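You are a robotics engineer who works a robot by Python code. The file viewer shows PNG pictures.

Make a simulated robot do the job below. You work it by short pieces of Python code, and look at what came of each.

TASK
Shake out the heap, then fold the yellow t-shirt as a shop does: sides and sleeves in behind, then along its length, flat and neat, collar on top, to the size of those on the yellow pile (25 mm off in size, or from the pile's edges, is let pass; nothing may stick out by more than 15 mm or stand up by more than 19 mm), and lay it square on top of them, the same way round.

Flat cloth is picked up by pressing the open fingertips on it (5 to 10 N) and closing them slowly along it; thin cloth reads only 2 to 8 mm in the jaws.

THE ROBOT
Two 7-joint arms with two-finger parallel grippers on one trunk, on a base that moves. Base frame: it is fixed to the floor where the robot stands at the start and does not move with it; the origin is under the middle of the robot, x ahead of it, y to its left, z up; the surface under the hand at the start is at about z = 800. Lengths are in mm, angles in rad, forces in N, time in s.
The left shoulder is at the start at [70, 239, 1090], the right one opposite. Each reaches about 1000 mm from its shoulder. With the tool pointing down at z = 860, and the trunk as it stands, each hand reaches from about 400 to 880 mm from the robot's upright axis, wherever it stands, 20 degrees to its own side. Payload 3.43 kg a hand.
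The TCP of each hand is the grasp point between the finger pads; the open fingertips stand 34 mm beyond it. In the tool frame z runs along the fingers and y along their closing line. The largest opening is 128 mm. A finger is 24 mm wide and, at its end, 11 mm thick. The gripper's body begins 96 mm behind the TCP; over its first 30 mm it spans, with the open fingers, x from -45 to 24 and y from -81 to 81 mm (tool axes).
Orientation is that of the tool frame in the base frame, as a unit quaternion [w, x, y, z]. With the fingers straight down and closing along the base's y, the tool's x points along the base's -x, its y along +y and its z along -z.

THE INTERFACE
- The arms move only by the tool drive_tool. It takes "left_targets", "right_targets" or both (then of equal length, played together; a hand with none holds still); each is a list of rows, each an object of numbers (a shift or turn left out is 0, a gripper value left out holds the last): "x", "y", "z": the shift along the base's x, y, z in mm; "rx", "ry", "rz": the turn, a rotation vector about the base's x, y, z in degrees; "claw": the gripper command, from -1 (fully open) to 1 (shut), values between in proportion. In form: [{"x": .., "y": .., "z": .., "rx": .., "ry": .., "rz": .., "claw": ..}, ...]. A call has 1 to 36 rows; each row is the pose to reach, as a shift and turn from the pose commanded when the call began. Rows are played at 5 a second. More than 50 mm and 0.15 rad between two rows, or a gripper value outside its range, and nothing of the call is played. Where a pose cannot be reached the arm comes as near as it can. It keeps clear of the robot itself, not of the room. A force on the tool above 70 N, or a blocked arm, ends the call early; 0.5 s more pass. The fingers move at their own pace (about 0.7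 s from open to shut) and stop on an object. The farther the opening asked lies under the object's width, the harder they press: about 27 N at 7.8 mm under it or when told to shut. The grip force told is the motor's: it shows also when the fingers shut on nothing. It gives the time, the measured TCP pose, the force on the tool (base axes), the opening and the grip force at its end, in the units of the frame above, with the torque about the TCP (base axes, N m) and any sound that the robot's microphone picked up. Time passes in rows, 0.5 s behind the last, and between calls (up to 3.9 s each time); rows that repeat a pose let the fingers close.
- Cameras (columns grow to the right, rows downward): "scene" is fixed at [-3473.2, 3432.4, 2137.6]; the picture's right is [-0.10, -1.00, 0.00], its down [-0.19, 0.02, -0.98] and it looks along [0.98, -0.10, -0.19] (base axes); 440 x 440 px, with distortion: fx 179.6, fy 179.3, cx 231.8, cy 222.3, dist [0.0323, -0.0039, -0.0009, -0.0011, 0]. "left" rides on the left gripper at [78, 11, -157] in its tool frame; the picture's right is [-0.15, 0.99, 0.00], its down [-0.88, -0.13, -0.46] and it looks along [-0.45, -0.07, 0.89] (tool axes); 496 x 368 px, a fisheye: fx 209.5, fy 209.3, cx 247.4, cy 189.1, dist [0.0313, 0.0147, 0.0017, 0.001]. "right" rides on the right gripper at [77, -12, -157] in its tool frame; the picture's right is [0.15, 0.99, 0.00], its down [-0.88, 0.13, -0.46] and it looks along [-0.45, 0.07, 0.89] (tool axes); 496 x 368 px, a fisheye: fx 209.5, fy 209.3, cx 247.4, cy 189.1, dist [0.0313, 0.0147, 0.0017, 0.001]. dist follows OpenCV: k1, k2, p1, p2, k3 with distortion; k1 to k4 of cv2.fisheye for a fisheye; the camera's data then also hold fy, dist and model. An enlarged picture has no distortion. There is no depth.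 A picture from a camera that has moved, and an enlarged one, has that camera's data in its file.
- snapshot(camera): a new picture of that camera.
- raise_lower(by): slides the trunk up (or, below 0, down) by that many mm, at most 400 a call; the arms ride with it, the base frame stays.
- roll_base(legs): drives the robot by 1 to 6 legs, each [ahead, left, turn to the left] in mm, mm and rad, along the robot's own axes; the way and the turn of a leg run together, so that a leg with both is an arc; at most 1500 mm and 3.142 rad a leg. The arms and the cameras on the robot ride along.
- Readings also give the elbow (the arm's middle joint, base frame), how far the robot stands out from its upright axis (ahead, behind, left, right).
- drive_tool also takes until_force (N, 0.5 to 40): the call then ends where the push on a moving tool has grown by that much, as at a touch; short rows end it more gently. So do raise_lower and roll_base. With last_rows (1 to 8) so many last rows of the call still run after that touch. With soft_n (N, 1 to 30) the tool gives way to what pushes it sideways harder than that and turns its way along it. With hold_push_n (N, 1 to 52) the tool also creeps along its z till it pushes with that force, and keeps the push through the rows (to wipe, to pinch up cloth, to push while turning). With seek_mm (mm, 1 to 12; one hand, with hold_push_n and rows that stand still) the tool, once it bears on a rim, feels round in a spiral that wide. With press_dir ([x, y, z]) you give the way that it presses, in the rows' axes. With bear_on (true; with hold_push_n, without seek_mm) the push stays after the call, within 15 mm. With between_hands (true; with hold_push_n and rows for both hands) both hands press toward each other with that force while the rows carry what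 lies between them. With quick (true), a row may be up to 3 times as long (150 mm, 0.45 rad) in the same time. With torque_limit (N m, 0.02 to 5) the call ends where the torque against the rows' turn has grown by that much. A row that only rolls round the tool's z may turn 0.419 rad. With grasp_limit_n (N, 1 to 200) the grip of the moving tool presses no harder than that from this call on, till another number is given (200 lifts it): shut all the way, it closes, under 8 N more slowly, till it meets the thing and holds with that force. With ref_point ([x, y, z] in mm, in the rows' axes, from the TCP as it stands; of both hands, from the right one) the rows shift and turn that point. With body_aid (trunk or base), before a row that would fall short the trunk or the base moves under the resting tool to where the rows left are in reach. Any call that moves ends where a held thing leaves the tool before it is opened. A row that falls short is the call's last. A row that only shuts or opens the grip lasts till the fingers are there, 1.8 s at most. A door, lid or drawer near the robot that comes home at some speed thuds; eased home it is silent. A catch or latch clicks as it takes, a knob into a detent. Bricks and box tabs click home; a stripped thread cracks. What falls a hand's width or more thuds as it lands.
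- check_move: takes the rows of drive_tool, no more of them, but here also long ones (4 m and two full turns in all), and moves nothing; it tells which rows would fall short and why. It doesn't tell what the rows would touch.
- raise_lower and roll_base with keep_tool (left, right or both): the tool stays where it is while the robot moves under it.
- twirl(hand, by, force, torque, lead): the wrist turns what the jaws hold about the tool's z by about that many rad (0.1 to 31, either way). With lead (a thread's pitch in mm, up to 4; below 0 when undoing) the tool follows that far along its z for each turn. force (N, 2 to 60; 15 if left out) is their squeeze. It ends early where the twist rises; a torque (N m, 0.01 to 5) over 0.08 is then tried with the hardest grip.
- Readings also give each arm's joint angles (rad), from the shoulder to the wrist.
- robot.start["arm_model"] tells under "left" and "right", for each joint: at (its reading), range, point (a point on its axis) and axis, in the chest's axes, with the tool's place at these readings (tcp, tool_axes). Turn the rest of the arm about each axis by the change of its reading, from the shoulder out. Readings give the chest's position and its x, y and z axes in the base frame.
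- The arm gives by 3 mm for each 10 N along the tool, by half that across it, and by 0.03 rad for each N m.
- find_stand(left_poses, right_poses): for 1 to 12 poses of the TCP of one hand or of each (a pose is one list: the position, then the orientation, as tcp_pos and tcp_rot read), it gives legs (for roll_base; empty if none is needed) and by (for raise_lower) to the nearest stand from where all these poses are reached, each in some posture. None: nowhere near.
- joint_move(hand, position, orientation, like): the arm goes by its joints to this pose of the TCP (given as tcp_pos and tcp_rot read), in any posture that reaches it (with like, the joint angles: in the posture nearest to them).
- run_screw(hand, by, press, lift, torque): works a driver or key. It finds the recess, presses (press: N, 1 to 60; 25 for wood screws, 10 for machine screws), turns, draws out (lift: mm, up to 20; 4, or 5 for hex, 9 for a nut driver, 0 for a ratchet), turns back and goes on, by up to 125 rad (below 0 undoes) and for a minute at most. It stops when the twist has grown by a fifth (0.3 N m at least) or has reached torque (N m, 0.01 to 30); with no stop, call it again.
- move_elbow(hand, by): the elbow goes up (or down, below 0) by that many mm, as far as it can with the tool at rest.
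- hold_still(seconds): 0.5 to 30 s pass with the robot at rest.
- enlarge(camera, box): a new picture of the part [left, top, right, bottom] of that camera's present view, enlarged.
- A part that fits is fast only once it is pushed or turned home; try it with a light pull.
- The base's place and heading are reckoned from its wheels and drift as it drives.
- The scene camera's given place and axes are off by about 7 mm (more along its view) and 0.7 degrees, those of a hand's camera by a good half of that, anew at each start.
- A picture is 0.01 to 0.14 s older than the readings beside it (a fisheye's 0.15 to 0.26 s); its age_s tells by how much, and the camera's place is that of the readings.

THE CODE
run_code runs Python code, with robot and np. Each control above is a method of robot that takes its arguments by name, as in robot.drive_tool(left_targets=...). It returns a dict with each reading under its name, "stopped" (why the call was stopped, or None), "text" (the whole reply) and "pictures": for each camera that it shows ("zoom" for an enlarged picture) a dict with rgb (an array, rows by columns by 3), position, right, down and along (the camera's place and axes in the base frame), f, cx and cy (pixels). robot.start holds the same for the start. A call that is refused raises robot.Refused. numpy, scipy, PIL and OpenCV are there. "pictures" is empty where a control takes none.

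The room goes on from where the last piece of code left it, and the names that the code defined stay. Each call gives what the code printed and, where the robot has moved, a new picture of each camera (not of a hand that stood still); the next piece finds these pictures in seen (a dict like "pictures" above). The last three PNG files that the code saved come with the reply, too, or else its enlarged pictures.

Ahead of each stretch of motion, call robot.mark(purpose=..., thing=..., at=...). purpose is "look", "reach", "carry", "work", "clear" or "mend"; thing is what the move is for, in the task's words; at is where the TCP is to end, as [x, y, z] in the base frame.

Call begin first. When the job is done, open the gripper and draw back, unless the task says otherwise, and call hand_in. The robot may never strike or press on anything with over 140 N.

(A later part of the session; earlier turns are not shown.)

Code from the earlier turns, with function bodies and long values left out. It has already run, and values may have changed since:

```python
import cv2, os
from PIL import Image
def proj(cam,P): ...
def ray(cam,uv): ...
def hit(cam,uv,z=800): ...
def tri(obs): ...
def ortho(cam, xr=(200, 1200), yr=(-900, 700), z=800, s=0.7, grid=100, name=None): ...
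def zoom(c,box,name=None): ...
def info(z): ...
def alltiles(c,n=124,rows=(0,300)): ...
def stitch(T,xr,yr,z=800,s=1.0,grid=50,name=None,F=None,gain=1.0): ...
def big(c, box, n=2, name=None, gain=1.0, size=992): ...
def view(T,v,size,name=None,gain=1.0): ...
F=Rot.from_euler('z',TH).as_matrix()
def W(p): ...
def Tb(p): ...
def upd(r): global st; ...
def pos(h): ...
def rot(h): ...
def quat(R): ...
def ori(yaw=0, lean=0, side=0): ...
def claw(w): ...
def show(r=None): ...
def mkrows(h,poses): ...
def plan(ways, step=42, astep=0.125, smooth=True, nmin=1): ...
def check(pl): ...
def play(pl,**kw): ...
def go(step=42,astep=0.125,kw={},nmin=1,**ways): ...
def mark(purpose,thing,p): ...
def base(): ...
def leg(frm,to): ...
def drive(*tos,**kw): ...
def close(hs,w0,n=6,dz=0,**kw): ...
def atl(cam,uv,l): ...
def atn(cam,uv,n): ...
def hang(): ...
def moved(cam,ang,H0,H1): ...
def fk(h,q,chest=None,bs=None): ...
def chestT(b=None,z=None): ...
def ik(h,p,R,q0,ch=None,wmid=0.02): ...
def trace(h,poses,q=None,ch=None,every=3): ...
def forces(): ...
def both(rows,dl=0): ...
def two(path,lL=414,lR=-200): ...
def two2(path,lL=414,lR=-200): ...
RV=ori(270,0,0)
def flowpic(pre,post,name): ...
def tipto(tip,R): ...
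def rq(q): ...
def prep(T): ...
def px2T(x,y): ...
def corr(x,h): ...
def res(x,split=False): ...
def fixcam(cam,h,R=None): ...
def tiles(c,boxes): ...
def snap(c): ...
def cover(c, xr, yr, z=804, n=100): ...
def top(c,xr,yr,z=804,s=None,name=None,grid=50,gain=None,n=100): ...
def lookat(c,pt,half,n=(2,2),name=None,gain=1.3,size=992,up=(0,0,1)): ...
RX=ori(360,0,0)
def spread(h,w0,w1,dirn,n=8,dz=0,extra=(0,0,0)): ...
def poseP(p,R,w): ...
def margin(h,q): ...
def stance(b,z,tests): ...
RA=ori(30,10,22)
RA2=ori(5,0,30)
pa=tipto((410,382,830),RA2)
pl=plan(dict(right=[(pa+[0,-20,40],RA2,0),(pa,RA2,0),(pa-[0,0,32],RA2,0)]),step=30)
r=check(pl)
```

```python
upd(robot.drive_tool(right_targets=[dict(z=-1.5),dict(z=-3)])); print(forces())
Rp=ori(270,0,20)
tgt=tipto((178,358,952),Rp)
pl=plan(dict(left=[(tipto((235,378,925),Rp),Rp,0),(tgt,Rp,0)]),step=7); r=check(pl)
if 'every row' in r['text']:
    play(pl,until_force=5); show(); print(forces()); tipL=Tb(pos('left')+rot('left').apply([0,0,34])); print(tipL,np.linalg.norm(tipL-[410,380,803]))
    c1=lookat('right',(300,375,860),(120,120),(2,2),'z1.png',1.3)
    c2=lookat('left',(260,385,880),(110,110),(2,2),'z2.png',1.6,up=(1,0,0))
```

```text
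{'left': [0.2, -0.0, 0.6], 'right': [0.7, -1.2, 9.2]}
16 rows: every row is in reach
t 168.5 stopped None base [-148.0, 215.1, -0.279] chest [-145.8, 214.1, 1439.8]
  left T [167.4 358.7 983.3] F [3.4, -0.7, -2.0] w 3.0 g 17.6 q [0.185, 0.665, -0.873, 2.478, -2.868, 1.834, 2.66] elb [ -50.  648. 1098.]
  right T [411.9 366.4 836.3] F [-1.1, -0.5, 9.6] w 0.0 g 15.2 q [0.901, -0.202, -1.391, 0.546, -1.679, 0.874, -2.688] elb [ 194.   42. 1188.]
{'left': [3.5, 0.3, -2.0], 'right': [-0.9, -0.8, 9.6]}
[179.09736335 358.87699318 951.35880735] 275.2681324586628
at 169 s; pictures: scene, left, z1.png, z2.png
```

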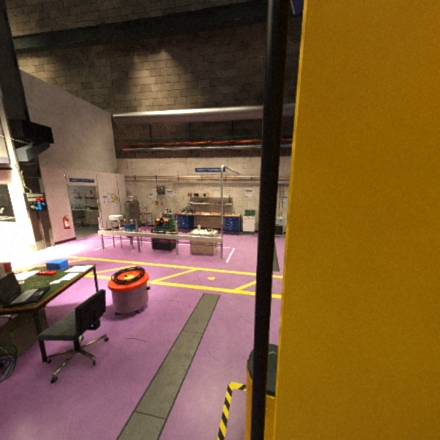

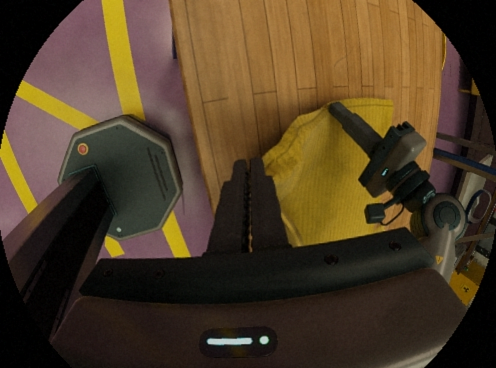

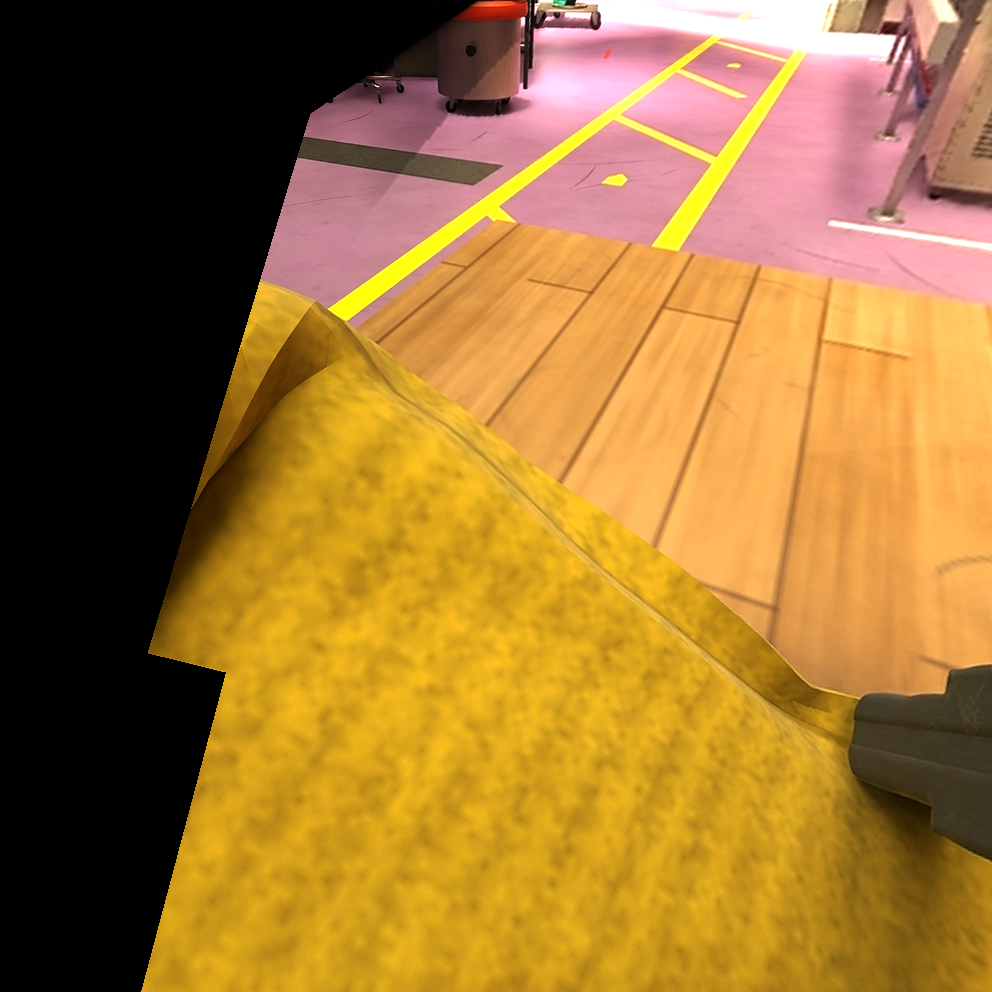

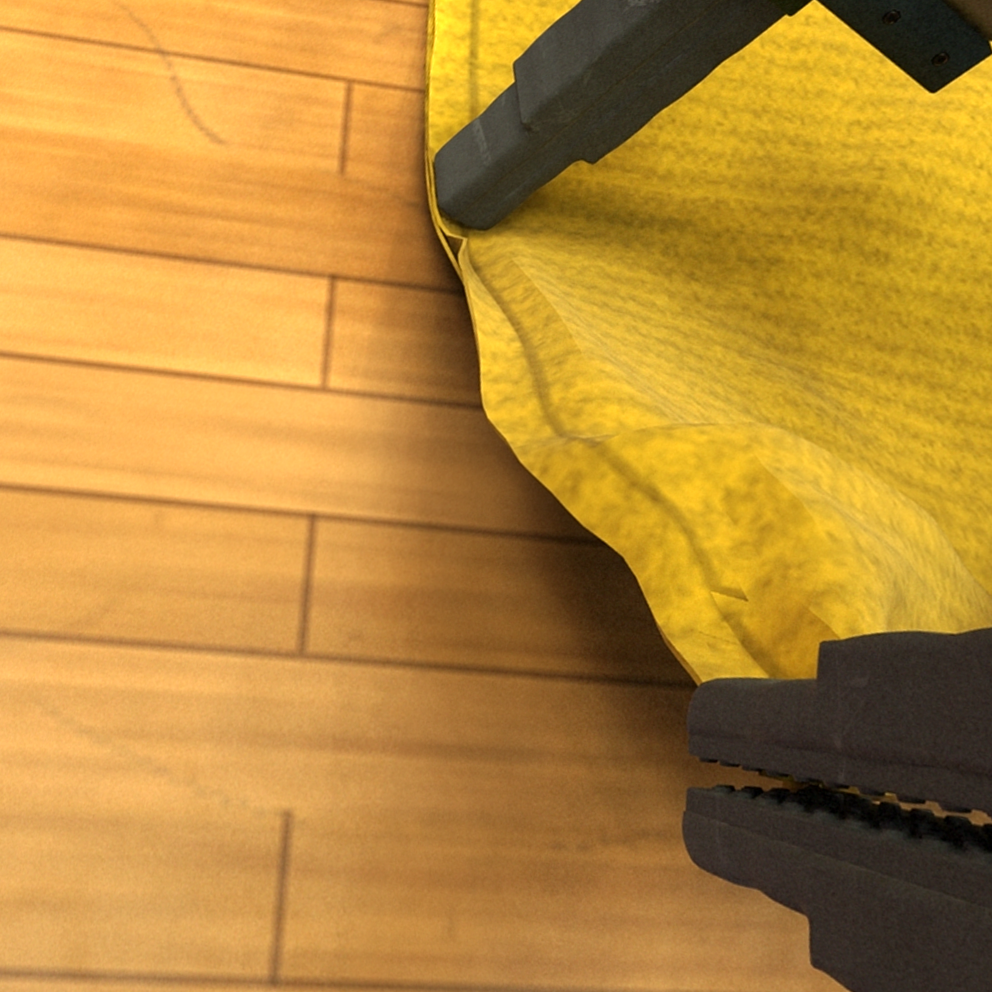

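```python
for tp,Rp in (((165,365,970),ori(270,0,10)),((160,362,960),ori(270,0,5)),((170,375,985),ori(270,0,10)),((160,360,965),ori(270,-10,10))):
    pl=plan(dict(left=[(tipto(tp,Rp),Rp,0)]),step=5); print(tp,round(np.linalg.norm(np.array(tp)-[410,380,803]))); check(pl)
```

```text
(165, 365, 970) 297
6 rows: every row is in reach
(160, 362, 960) 296
5 rows: every row is in reach
(170, 375, 985) 301
9 rows: every row is in reach
(160, 360, 965) 299
6 rows: every row is in reach
at 169 s; pictures: scene
```

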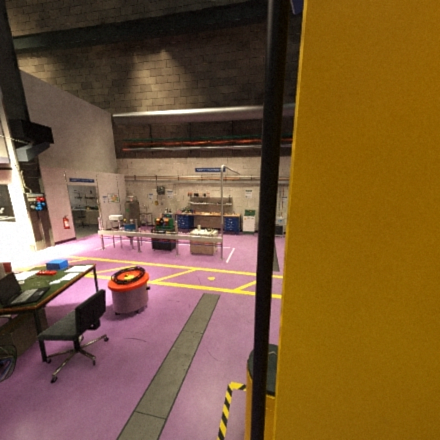

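```python
upd(robot.drive_tool(right_targets=[dict(z=-1.5),dict(z=-3)])); print(forces())
Rp=ori(270,0,8)
play(plan(dict(left=[(tipto((162,360,966),Rp),Rp,0)]),step=4),until_force=5); show(); print(forces())
tipL=Tb(pos('left')+rot('left').apply([0,0,34])); print(tipL,np.linalg.norm(tipL-[410,380,803]))
c1=lookat('right',(300,375,860),(120,120),(2,2),'z1.png',1.3)
c2=lookat('left',(260,385,880),(110,110),(2,2),'z2.png',1.6,up=(1,0,0))
```

```text
{'left': [3.5, 0.2, -2.0], 'right': [-1.7, -1.9, 16.4]}
t 171.5 stopped None base [-148.0, 215.1, -0.279] chest [-146.2, 213.8, 1440.5]
  left T [158.9 360.6 998.9] F [6.0, -1.3, -4.7] w 3.2 g 16.6 q [0.283, 0.641, -0.808, 2.449, -2.555, 1.983, 2.7] elb [ -14.  640. 1104.]
  right T [411.8 366.6 836.1] F [-3.8, -1.3, 17.4] w 0.0 g 15.8 q [0.901, -0.211, -1.386, 0.527, -1.67, 0.876, -2.705] elb [ 193.   45. 1189.]
{'left': [6.1, 0.4, -4.7], 'right': [-3.3, -2.3, 17.4]}
[163.759652   360.66830569 965.25244114] 295.5230583984546
at 172 s; pictures: scene, left, z1.png, z2.png
```

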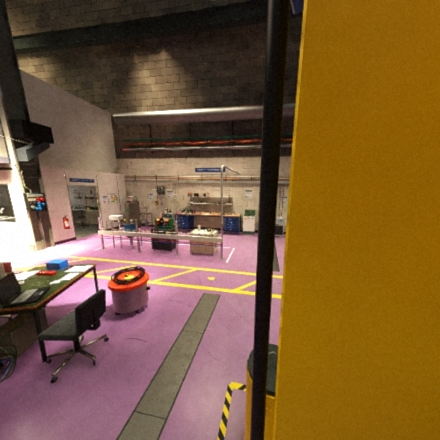

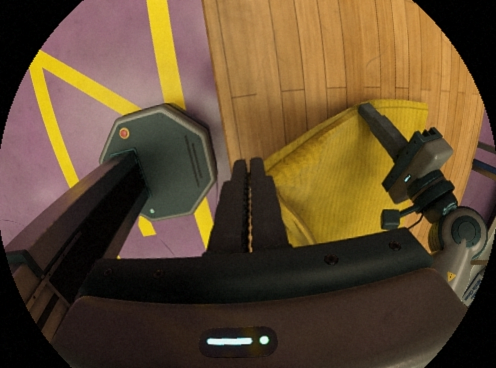

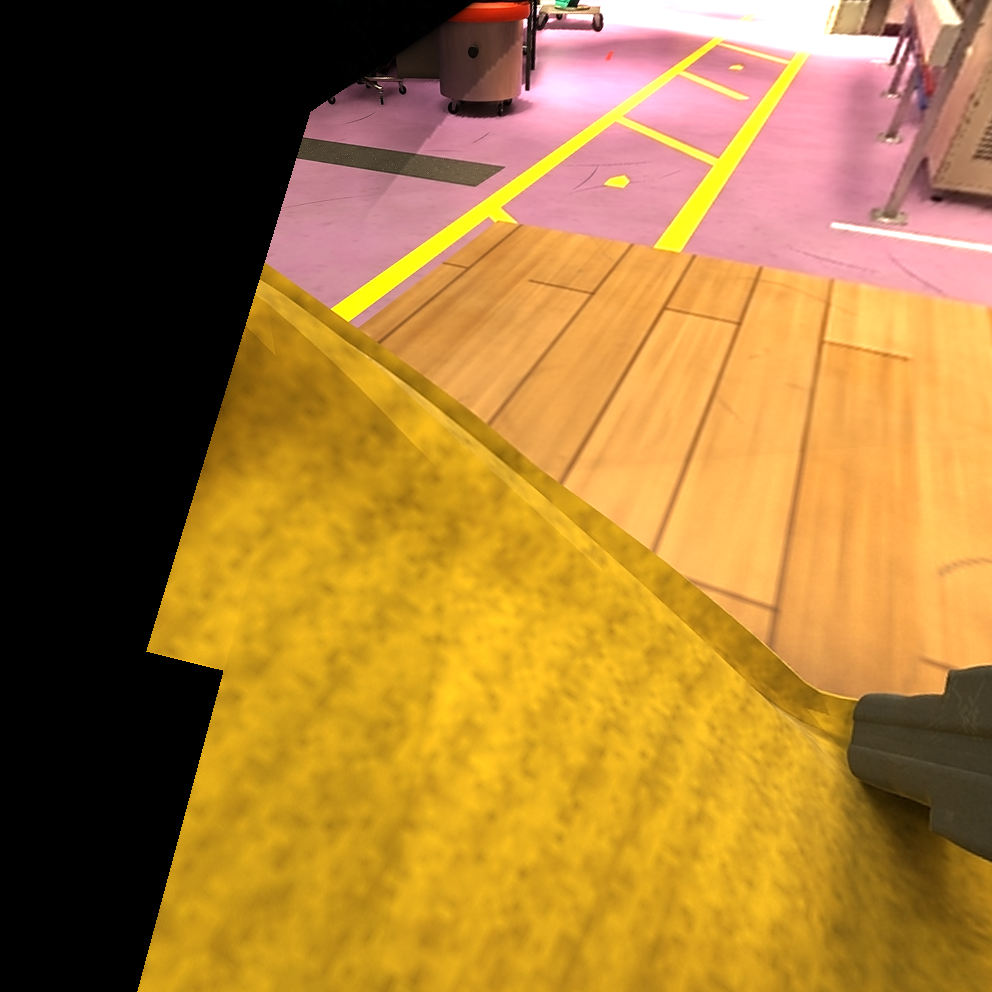

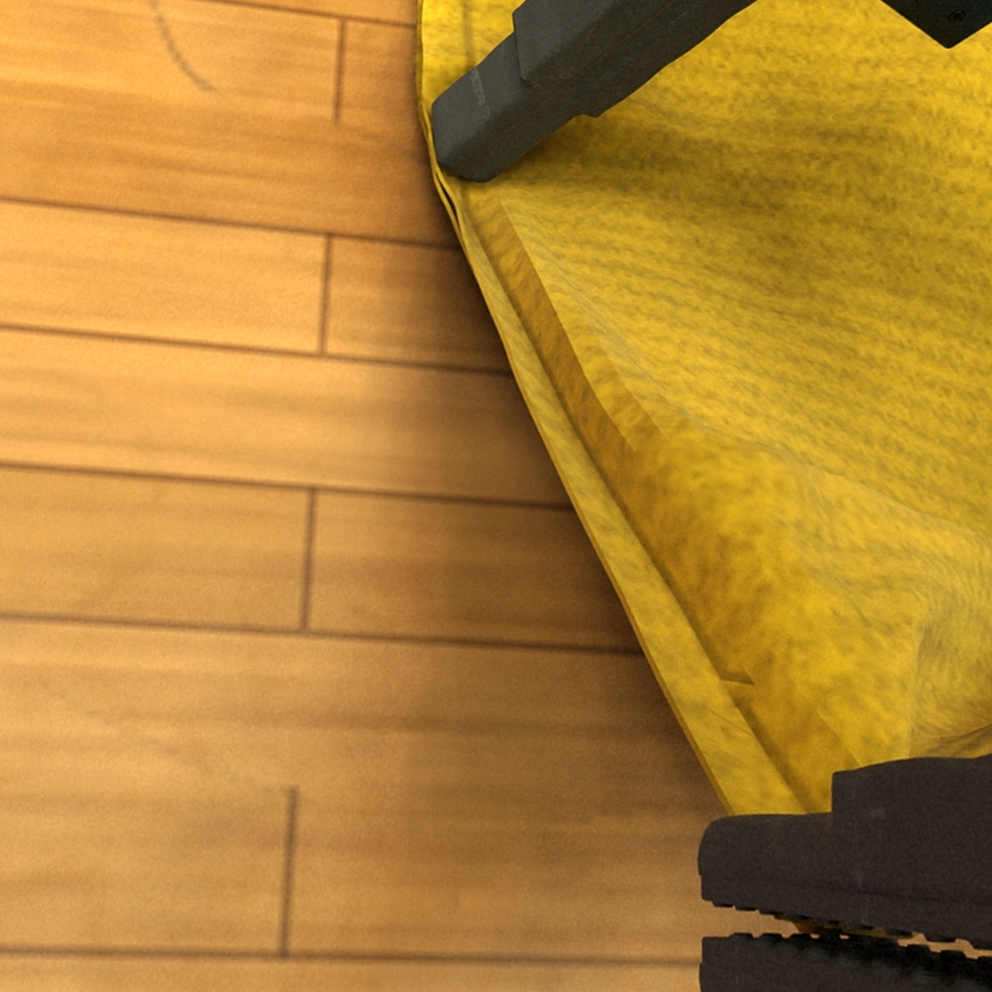

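```python
go(left=[(tipto((205,385,885),ori(270,0,15)),ori(270,0,15),0)],step=20)
mark('work','fold the near side of the yellow t-shirt in again',(296,403,848))
pr=Tb(pos('right'))
pl=plan(dict(left=[(tipto((215,390,882),ori(270,0,15)),ori(270,0,15),0),(tipto((240,396,878),ori(270,0,10)),ori(270,0,10),0),(tipto((275,401,852),ori(270,0,0)),ori(270,0,0),0),(tipto((294,403,818),ori(270,0,-10)),ori(270,0,-10),0)],
 right=[(pr+[0,-25,45],RA2,0),((410,220,930),ori(0,0,20),20),((395,60,950),ori(0,0,8),40),((380,-80,950),RX,40)]),step=30)
r=check(pl)
if 'every row' in r['text']:
    play(pl); show()
    V_R5=top('right',(150,650),(-330,450),z=804,grid=50); V_L5=top('left',(180,420),(220,460),z=805,grid=20)
```

```text
18 rows: every row is in reach
t 179.1 stopped None base [-148.0, 215.1, -0.279] chest [-144.9, 211.8, 1439.5]
  left T [300.3 402.6 851.6] F [-0.7, -0.2, 0.8] w 3.0 g 15.8 q [0.482, 0.531, -0.815, 1.58, -2.334, 1.696, 2.255] elb [  61.  599. 1112.]
  right T [379.1 -82.  944.4] F [0.4, -0.1, 0.0] w 40.0 g 0.1 q [1.148, 0.717, -1.641, 1.66, -1.944, 1.264, -2.122] elb [ 181. -333. 1297.]
at 179 s; pictures: scene, right, left, r.png, l.png
```

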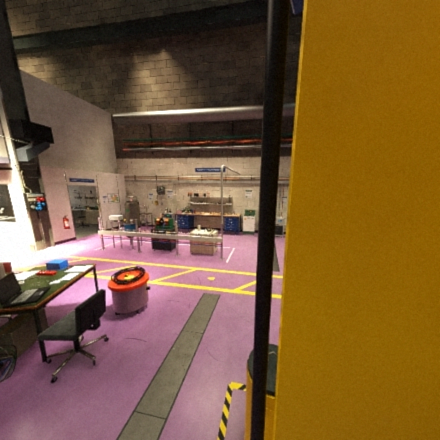

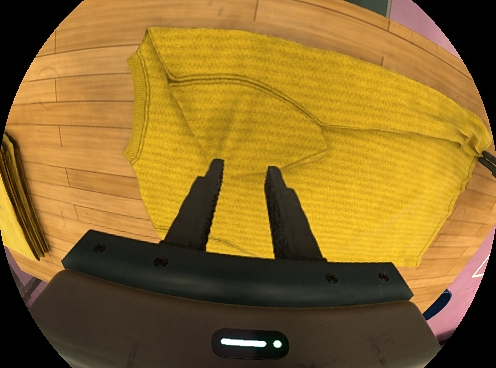

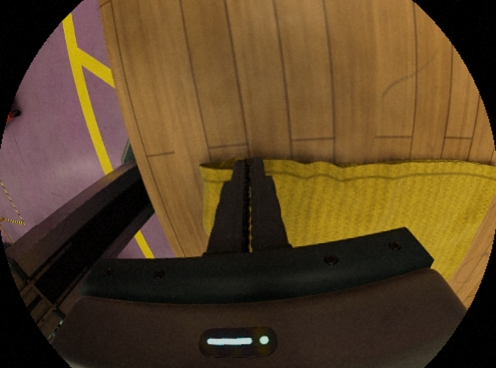

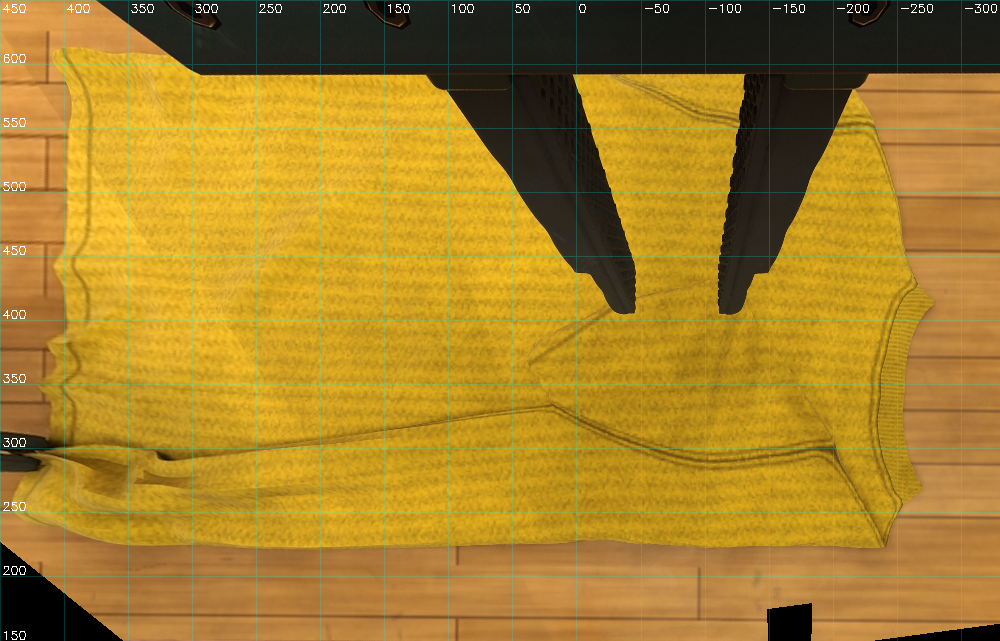

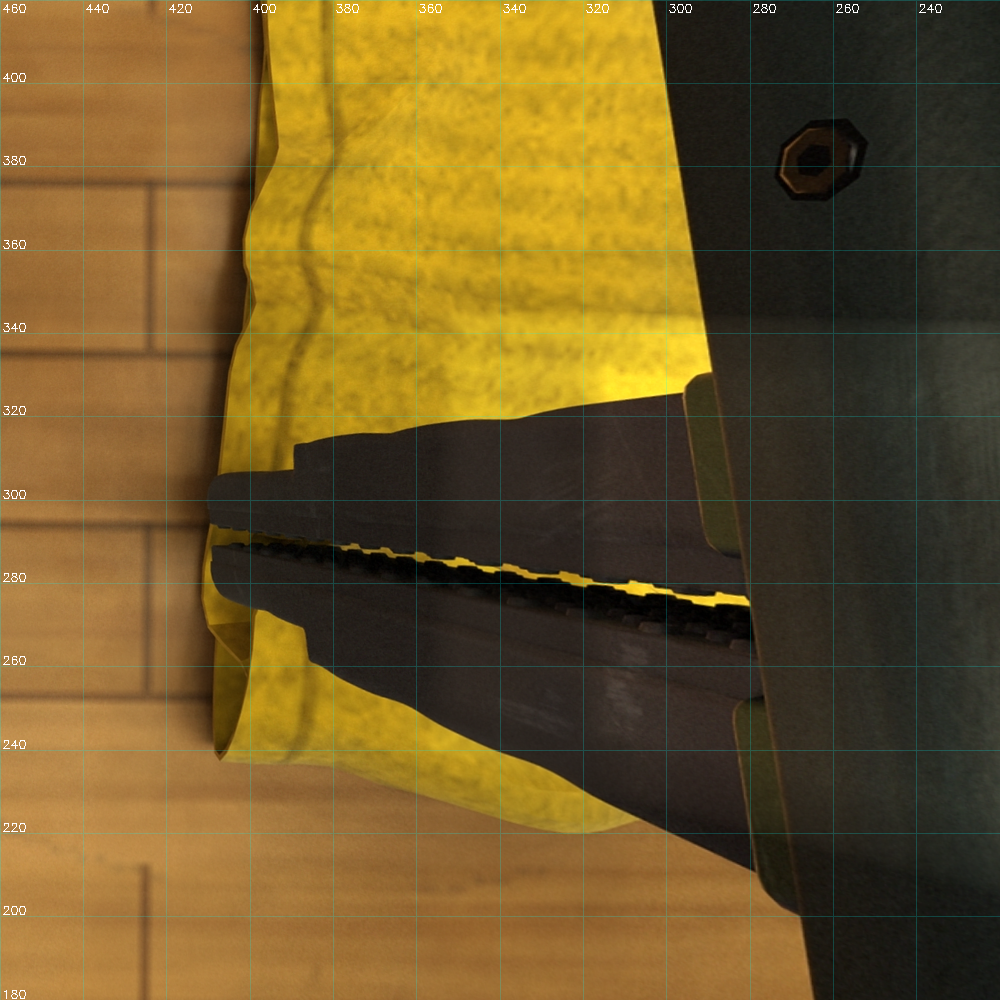

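```python
Rq=ori(270,0,0)
go(left=[(tipto((318,402,812),Rq),Rq,0)],step=10)
go(left=[(tipto((320,402,800),Rq),Rq,0)],step=3,kw=dict(until_force=3)); show()
upd(robot.drive_tool(left_targets=spread('left',4,28,(1,0,0),3,dz=1.5)))
go(left=[((335,404,870),RV,34),((390,400,950),RV,40)],step=25); show()
V_R6=top('right',(150,650),(-330,450),z=804,grid=50); V_L6=top('left',(180,460),(180,460),z=805,grid=20)
```

```text
STOPPED stopped in row 5 (left hand): the force on the tool changed by as much as was asked; the commanded pose now lies on the row's line, as far along as the tool got
t 181.5 stopped stopped in row 5 (left hand): the force on the tool changed by as much as was asked; the commanded pose now lies on the row's line, as far along as the tool got base [-148.0, 215.1, -0.279] chest [-144.8, 211.8, 1439.4]
  left T [318.4 401.7 841.5] F [-0.5, 0.5, 1.6] w 3.0 g 15.9 q [0.44, 0.546, -0.82, 1.632, -2.461, 1.564, 2.288] elb [  46.  605. 1107.]
  right T [379.3 -81.6 944. ] F [0.1, 0.0, 0.1] w 40.0 g 0.1 q [1.147, 0.717, -1.641, 1.658, -1.943, 1.264, -2.122] elb [ 181. -333. 1296.]
t 184.6 stopped None base [-148.0, 215.1, -0.279] chest [-144.5, 211.6, 1439.5]
  left T [389.3 399.4 950. ] F [-0.5, -0.1, 0.2] w 40.0 g 0.1 q [0.637, 0.524, -0.768, 1.634, -2.347, 1.752, 2.264] elb [ 111.  598. 1147.]
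  right T [379.1 -81.9 944.3] F [0.3, -0.2, -0.1] w 40.0 g 0.1 q [1.148, 0.719, -1.641, 1.662, -1.944, 1.264, -2.121] elb [ 180. -333. 1297.]
at 185 s; pictures: scene, left, r.png, l.png
```

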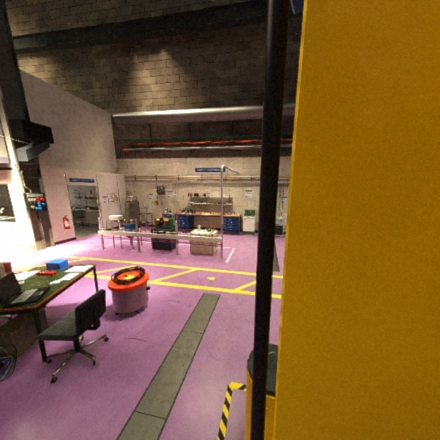

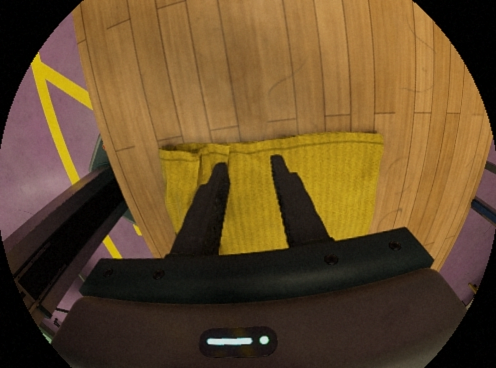

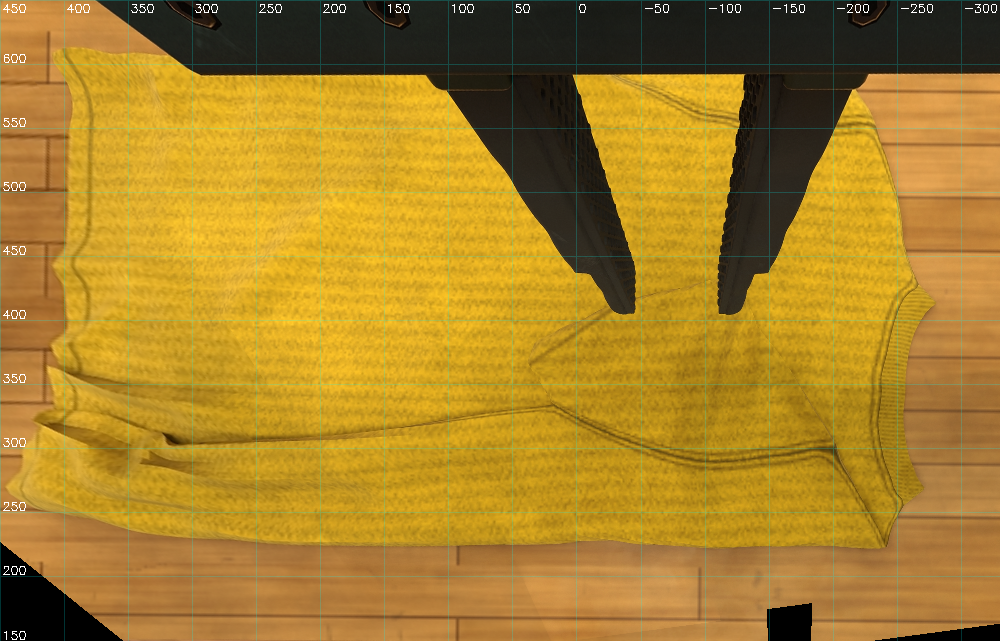

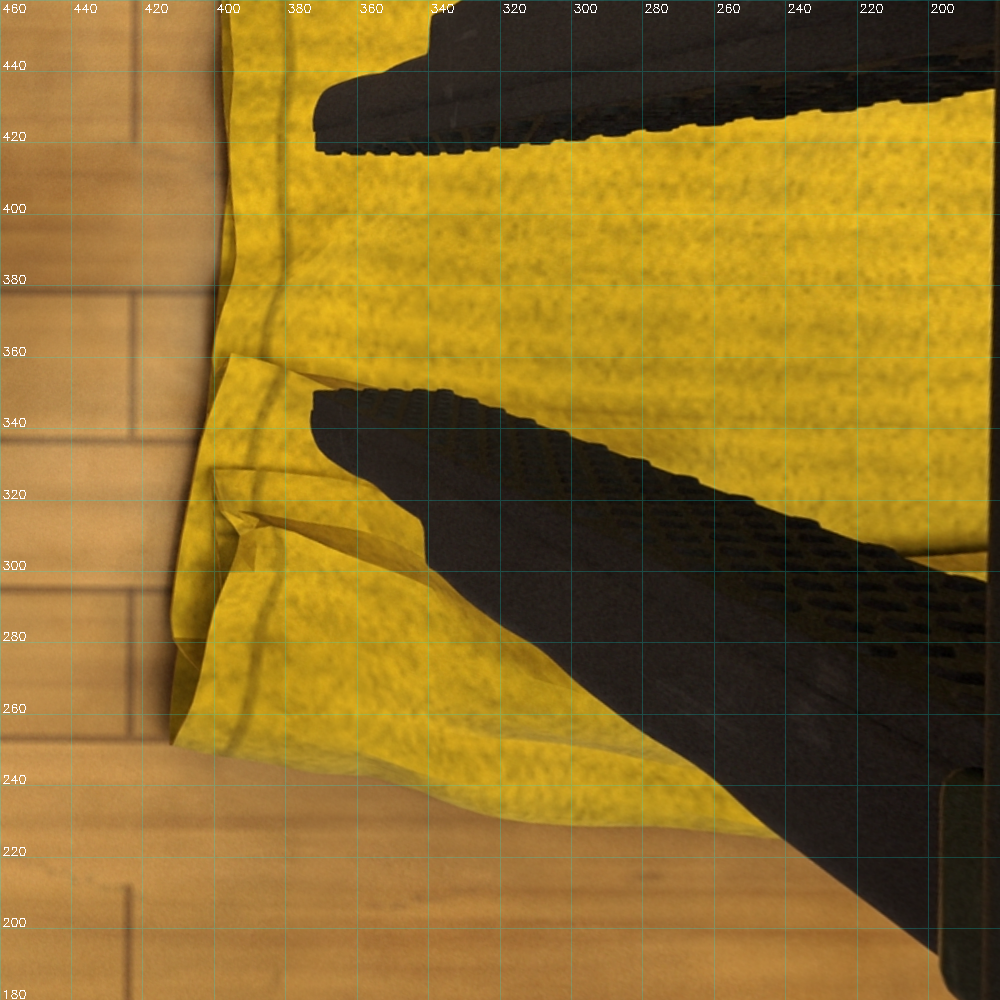

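```python
def gray_ortho(T,xr,yr,z,s):
    im=stitch(T,xr,yr,z,s,0,None,F).astype(np.float32); g=np.log(im[...,:2].mean(2)+8)
    return g,im
def sweep(TA,TB,xr,yr,zs,s=1.0,sig=5,blur=1.0,name='h.png',z0=800,vmax=35,thr=0.45):
    C=[]
    for z in zs:
        hs=[]
        for T in (TA,TB):
            g,im=gray_ortho(T,xr,yr,z,s); h=cv2.GaussianBlur(g,(0,0),blur*s)-cv2.GaussianBlur(g,(0,0),4*blur*s); hs.append(np.clip(h,-.08,.08))
        G=lambda a:cv2.GaussianBlur(a,(0,0),sig*s)
        C.append(G(hs[0]*hs[1])/np.sqrt(G(hs[0]**2)*G(hs[1]**2)+1e-10))
    C=np.array(C);k=C.argmax(0);Z=np.array(zs)[k].astype(float);Q=C.max(0)
    col=cv2.applyColorMap(np.clip((Z-z0)/vmax*255,0,255).astype(np.uint8),cv2.COLORMAP_TURBO)[...,::-1].copy();col[Q<thr]=0
    f=min(1100/col.shape[1],1000/col.shape[0]);col=cv2.resize(col,None,fx=f,fy=f,interpolation=cv2.INTER_NEAREST);st_=max(10,int(round(42/(f*s)/5)*5))
    for x in range(int(xr[0])+st_//2,int(xr[1]),st_):
        for y in range(int(yr[0])+st_//2,int(yr[1]),st_):
            r=int((xr[1]-x)*s);c=int((yr[1]-y)*s)
            if r<Z.shape[0] and c<Z.shape[1] and Q[r,c]>thr: cv2.putText(col,'%d'%round(Z[r,c]-z0),(int(c*f)-8,int(r*f)+4),0,0.42,(255,255,255),1)
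    for x in range(int(np.ceil(xr[0]/50)*50),int(xr[1]),50): cv2.putText(col,str(x),(0,int((xr[1]-x)*s*f)+4),0,0.45,(255,120,255),1)
    for y in range(int(np.ceil(yr[0]/50)*50),int(yr[1]),50): cv2.putText(col,str(y),(int((yr[1]-y)*s*f)-12,12),0,0.45,(255,120,255),1)
    Image.fromarray(col).save(name);return Z,Q
VL=cover('left',(200,630),(200,430))
Z,Q=sweep(VL,V_R6,(200,630),(200,430),np.arange(798,836,1.0),s=0.8,blur=1.6,sig=7)
c1=lookat('right',(330,370,810),(130,130),(2,2),'z1.png',1.2)
```

```text
at 185 s; pictures: h.png, z1.png
```

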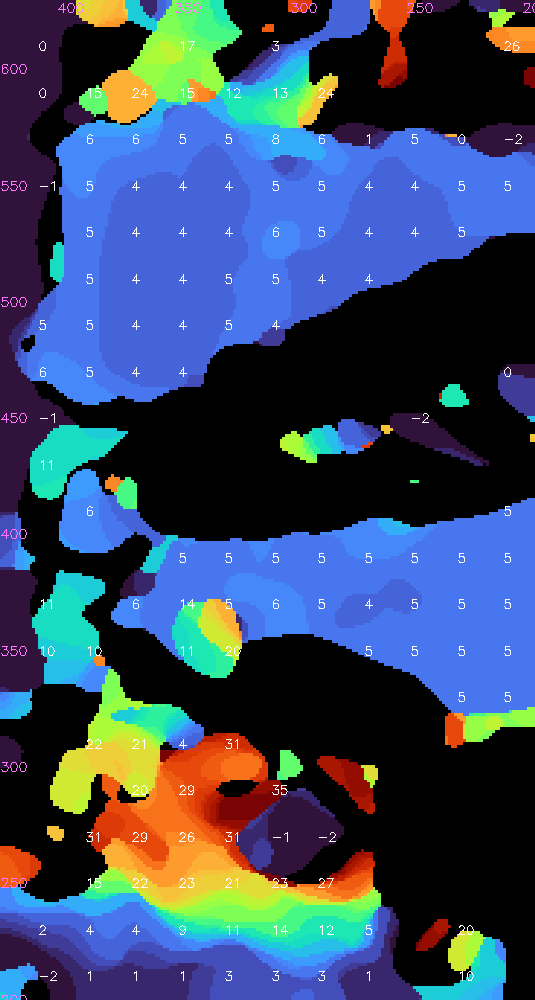

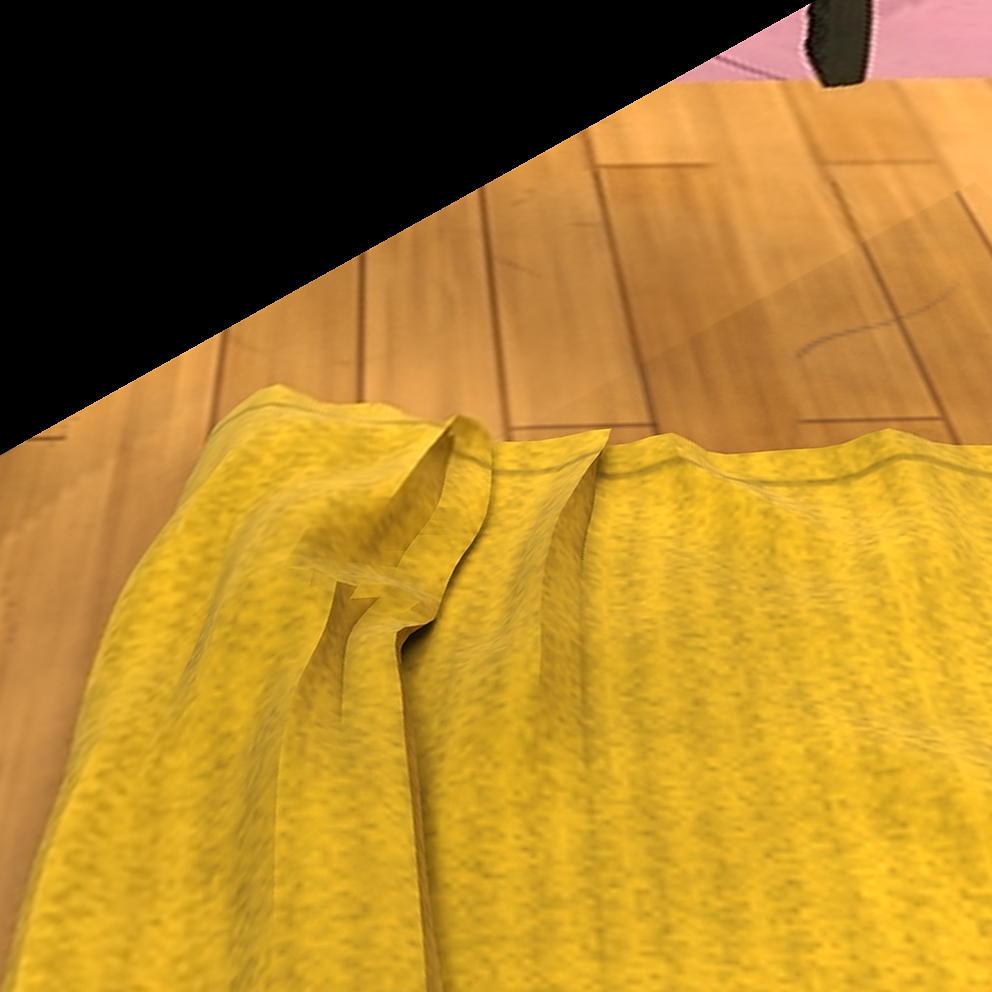

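```python
mark('mend','near hem corner of the yellow t-shirt',(330,393,840))
Rm=ori(270,0,-10)
go(left=[(tipto((326,394,870),Rm),Rm,22),(tipto((326,394,832),Rm),Rm,22)],step=25); show()
VL7=top('left',(270,380),(340,450),z=810,grid=10)
Z,Q=sweep(VL7,VL,(240,380),(340,430),np.arange(798,840,1.0),s=2,blur=0.8,sig=3)
```

```text
t 186.3 stopped None base [-148.0, 215.1, -0.279] chest [-144.7, 211.6, 1439.9]
  left T [331.9 394.4 865.5] F [-0.1, 0.0, 0.7] w 22.1 g 0.1 q [0.583, 0.51, -0.88, 1.499, -2.279, 1.689, 2.26] elb [  94.  590. 1129.]
  right T [379.1 -81.8 944.3] F [0.2, -0.3, 0.2] w 40.0 g 0.0 q [1.147, 0.717, -1.641, 1.66, -1.944, 1.264, -2.122] elb [ 181. -333. 1297.]
at 186 s; pictures: scene, left, l.png, h.png
```

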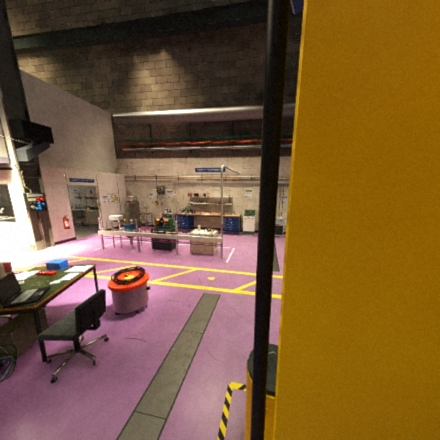

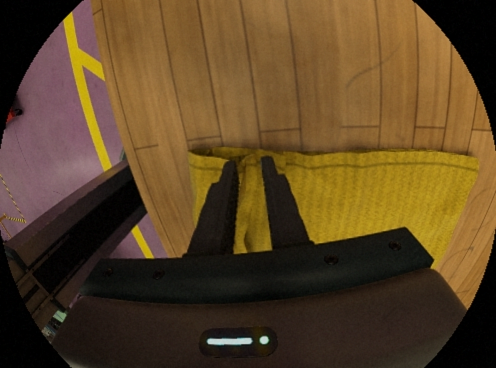

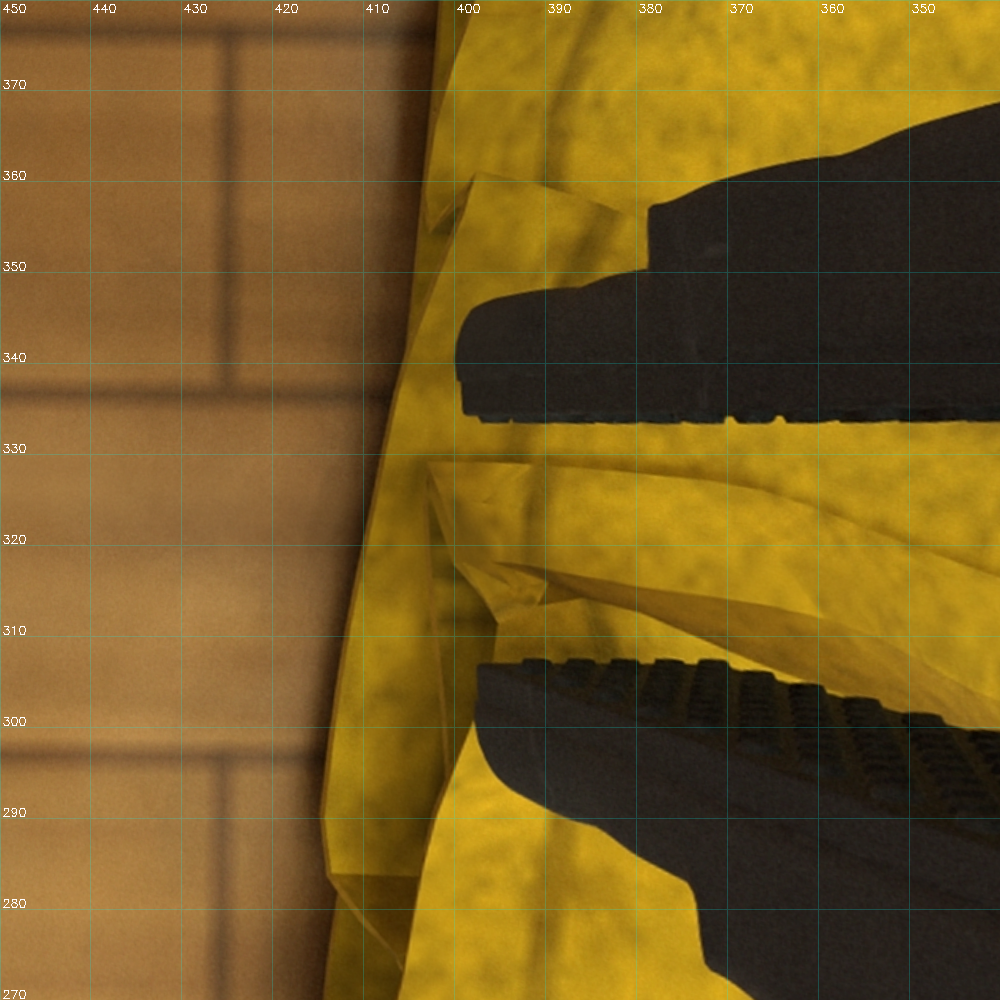

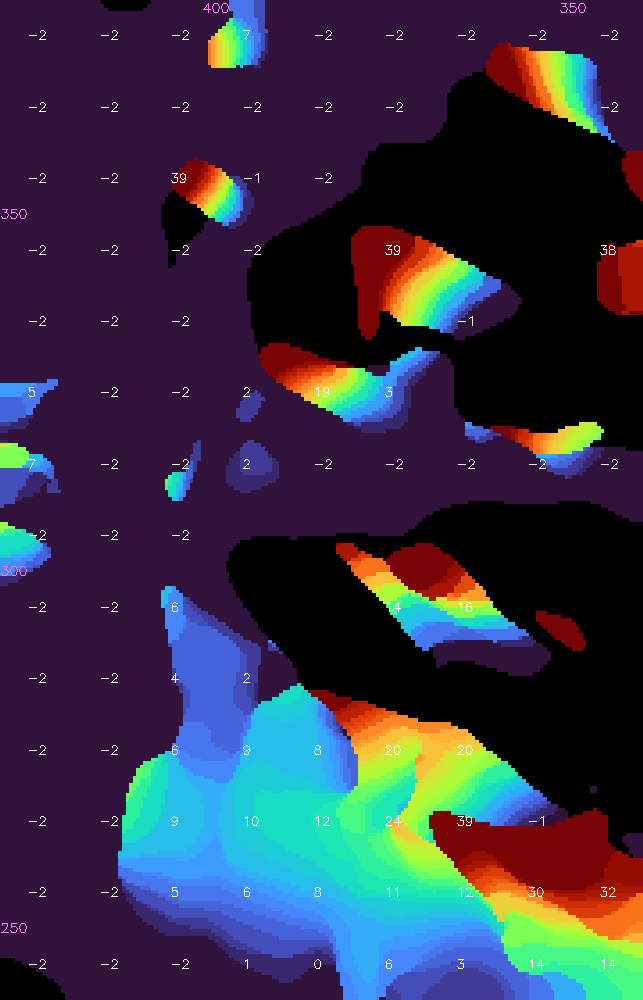

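```python
go(left=[(tipto((324,393,806),Rm),Rm,21)],step=6,kw=dict(until_force=3)); show()
tc=Tb(pos('left')+rot('left').apply([0,0,34])); print(tc)
yv=Tb(Rm.apply([0,1,0])); zv=Tb(Rm.apply([0,0,1])); tn=tc-10.5*yv+[0,0,0.3]
play(dict(left=[poseP(tn+max(w,4)/2*yv-34*zv,Rm,w) for w in (17,13,8,0,0,0)]),grasp_limit_n=10); show()
go(left=[(tipto((318,400,840),ori(270,0,-5)),ori(270,0,-5),0),(tipto((262,404,918),RV),RV,0)],step=16); show(); print(forces())
c1=lookat('right',(290,370,850),(130,130),(2,2),'z1.png',1.2)
c2=lookat('left',(300,385,830),(110,110),(2,2),'z2.png',1.5,up=(1,0,0))
```

```text
STOPPED stopped in row 6 (left hand): the force on the tool changed by as much as was asked; the commanded pose now lies on the row's line, as far along as the tool got
t 188.6 stopped stopped in row 6 (left hand): the force on the tool changed by as much as was asked; the commanded pose now lies on the row's line, as far along as the tool got base [-148.0, 215.1, -0.279] chest [-144.9, 211.7, 1439.9]
  left T [329.6 392.2 840.3] F [-0.5, 0.5, 1.7] w 20.9 g 0.0 q [0.565, 0.49, -0.894, 1.447, -2.306, 1.637, 2.241] elb [  91.  583. 1122.]
  right T [379.1 -81.9 944.3] F [0.4, -0.3, 0.0] w 40.0 g 0.1 q [1.147, 0.717, -1.641, 1.66, -1.944, 1.264, -2.122] elb [ 181. -333. 1297.]
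[323.71070003 392.25292816 806.80970407]
t 189.9 stopped None base [-148.0, 215.1, -0.279] chest [-145.1, 211.6, 1439.9]
  left T [322.1 392.9 842.4] F [-0.4, 0.0, 2.0] w 2.5 g 12.6 q [0.553, 0.503, -0.892, 1.475, -2.304, 1.646, 2.26] elb [  86.  587. 1121.]
  right T [379.  -82.1 944.4] F [0.2, -0.2, 0.0] w 40.0 g 0.0 q [1.147, 0.717, -1.641, 1.66, -1.944, 1.264, -2.122] elb [ 181. -333. 1297.]
t 192.5 stopped None base [-148.0, 215.1, -0.279] chest [-145.1, 211.9, 1439.9]
  left T [261.7 403.8 951.4] F [-0.4, -0.6, 0.1] w 2.3 g 12.6 q [0.461, 0.693, -0.815, 2.032, -2.321, 1.772, 2.503] elb [  38.  658. 1142.]
  right T [379.2 -81.8 944.3] F [0.5, -0.3, -0.3] w 40.0 g 0.1 q [1.147, 0.717, -1.641, 1.658, -1.944, 1.264, -2.124] elb [ 181. -333. 1297.]
{'left': [-0.2, -0.7, 0.1], 'right': [0.6, -0.1, -0.3]}
at 193 s; pictures: scene, left, z1.png, z2.png
```

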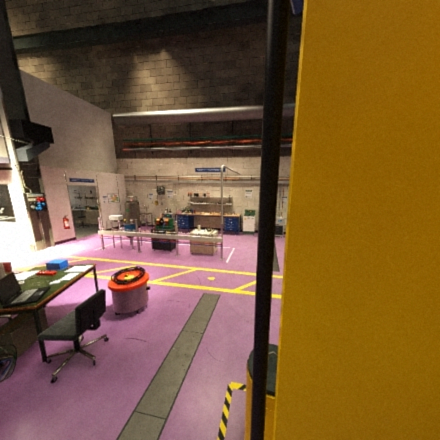

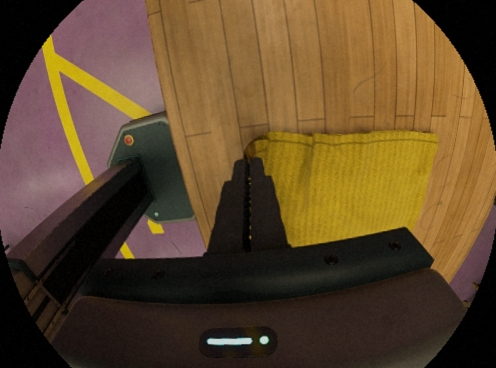

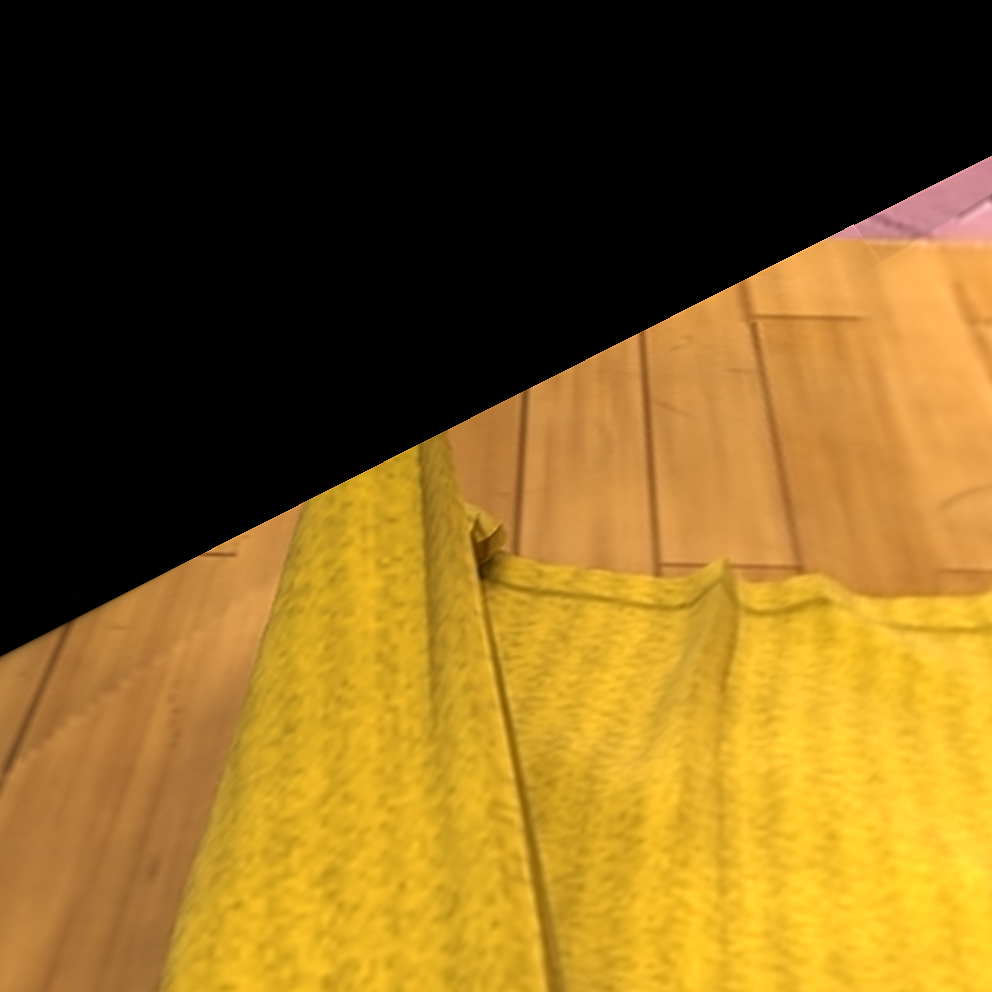

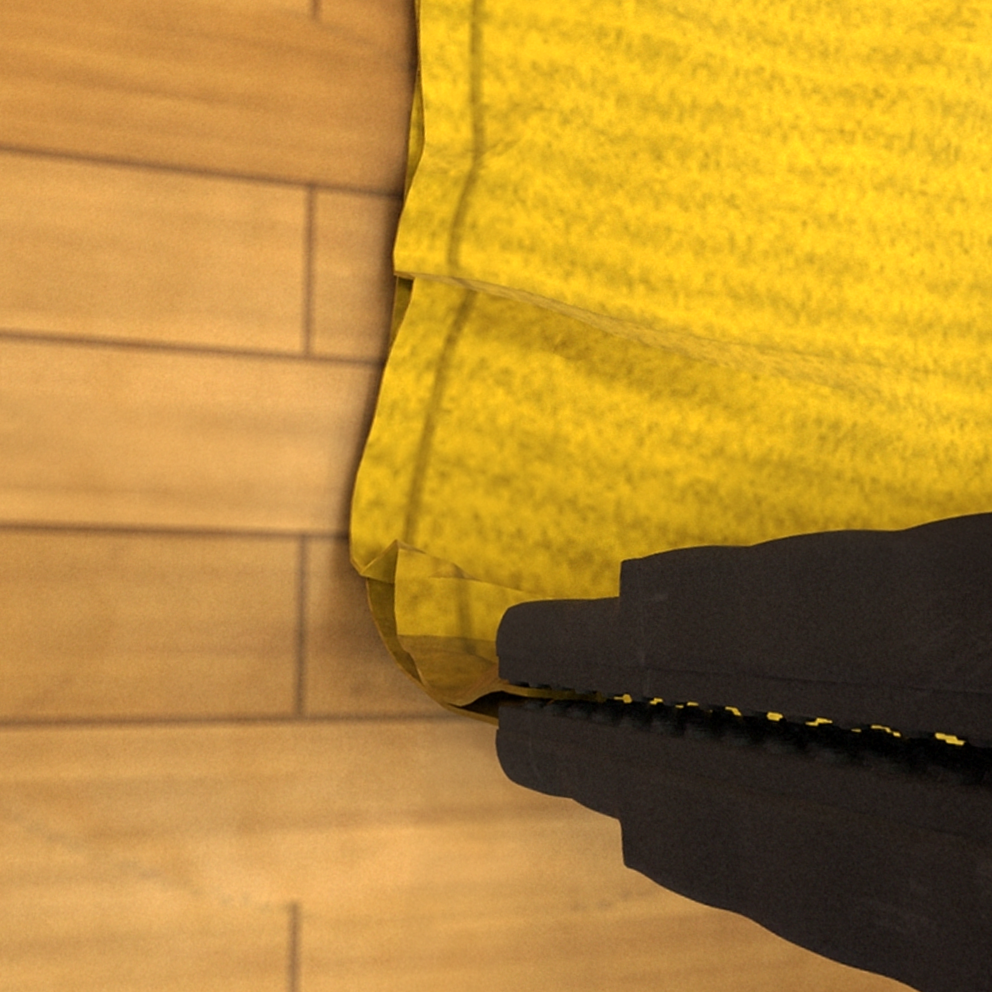

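```python
mark('work','fold the near side of the yellow t-shirt in again',(328,408,840))
def tw(tip,side,w=0,yaw=270,lean=0): R=ori(yaw,lean,side); return (tipto(tip,R),R,w)
pl=plan(dict(left=[tw((298,407,882),15),tw((326,408,845),32),tw((338,408,822),38),tw((333,408,814),25),tw((329,408,811),0)]),step=12,astep=0.11)
r=check(pl)
if 'every row' in r['text']:
    play(pl); show()
    T=top('left',(210,400),(270,460),z=806,grid=10)
    c1=lookat('right',(300,350,810),(130,130),(2,2),'z1.png',1.2)
```

```text
17 rows: left hand would fall short: row 8, 9, 10, 11 (row 8: joint 5, 7 at its end (1 is at the shoulder); short by 6.0 mm and 0.052 rad; another posture of the arm reaches the last pose; with body_aid the robot looks for a place from which the rows are in reach)
at 193 s; pictures: scene
```

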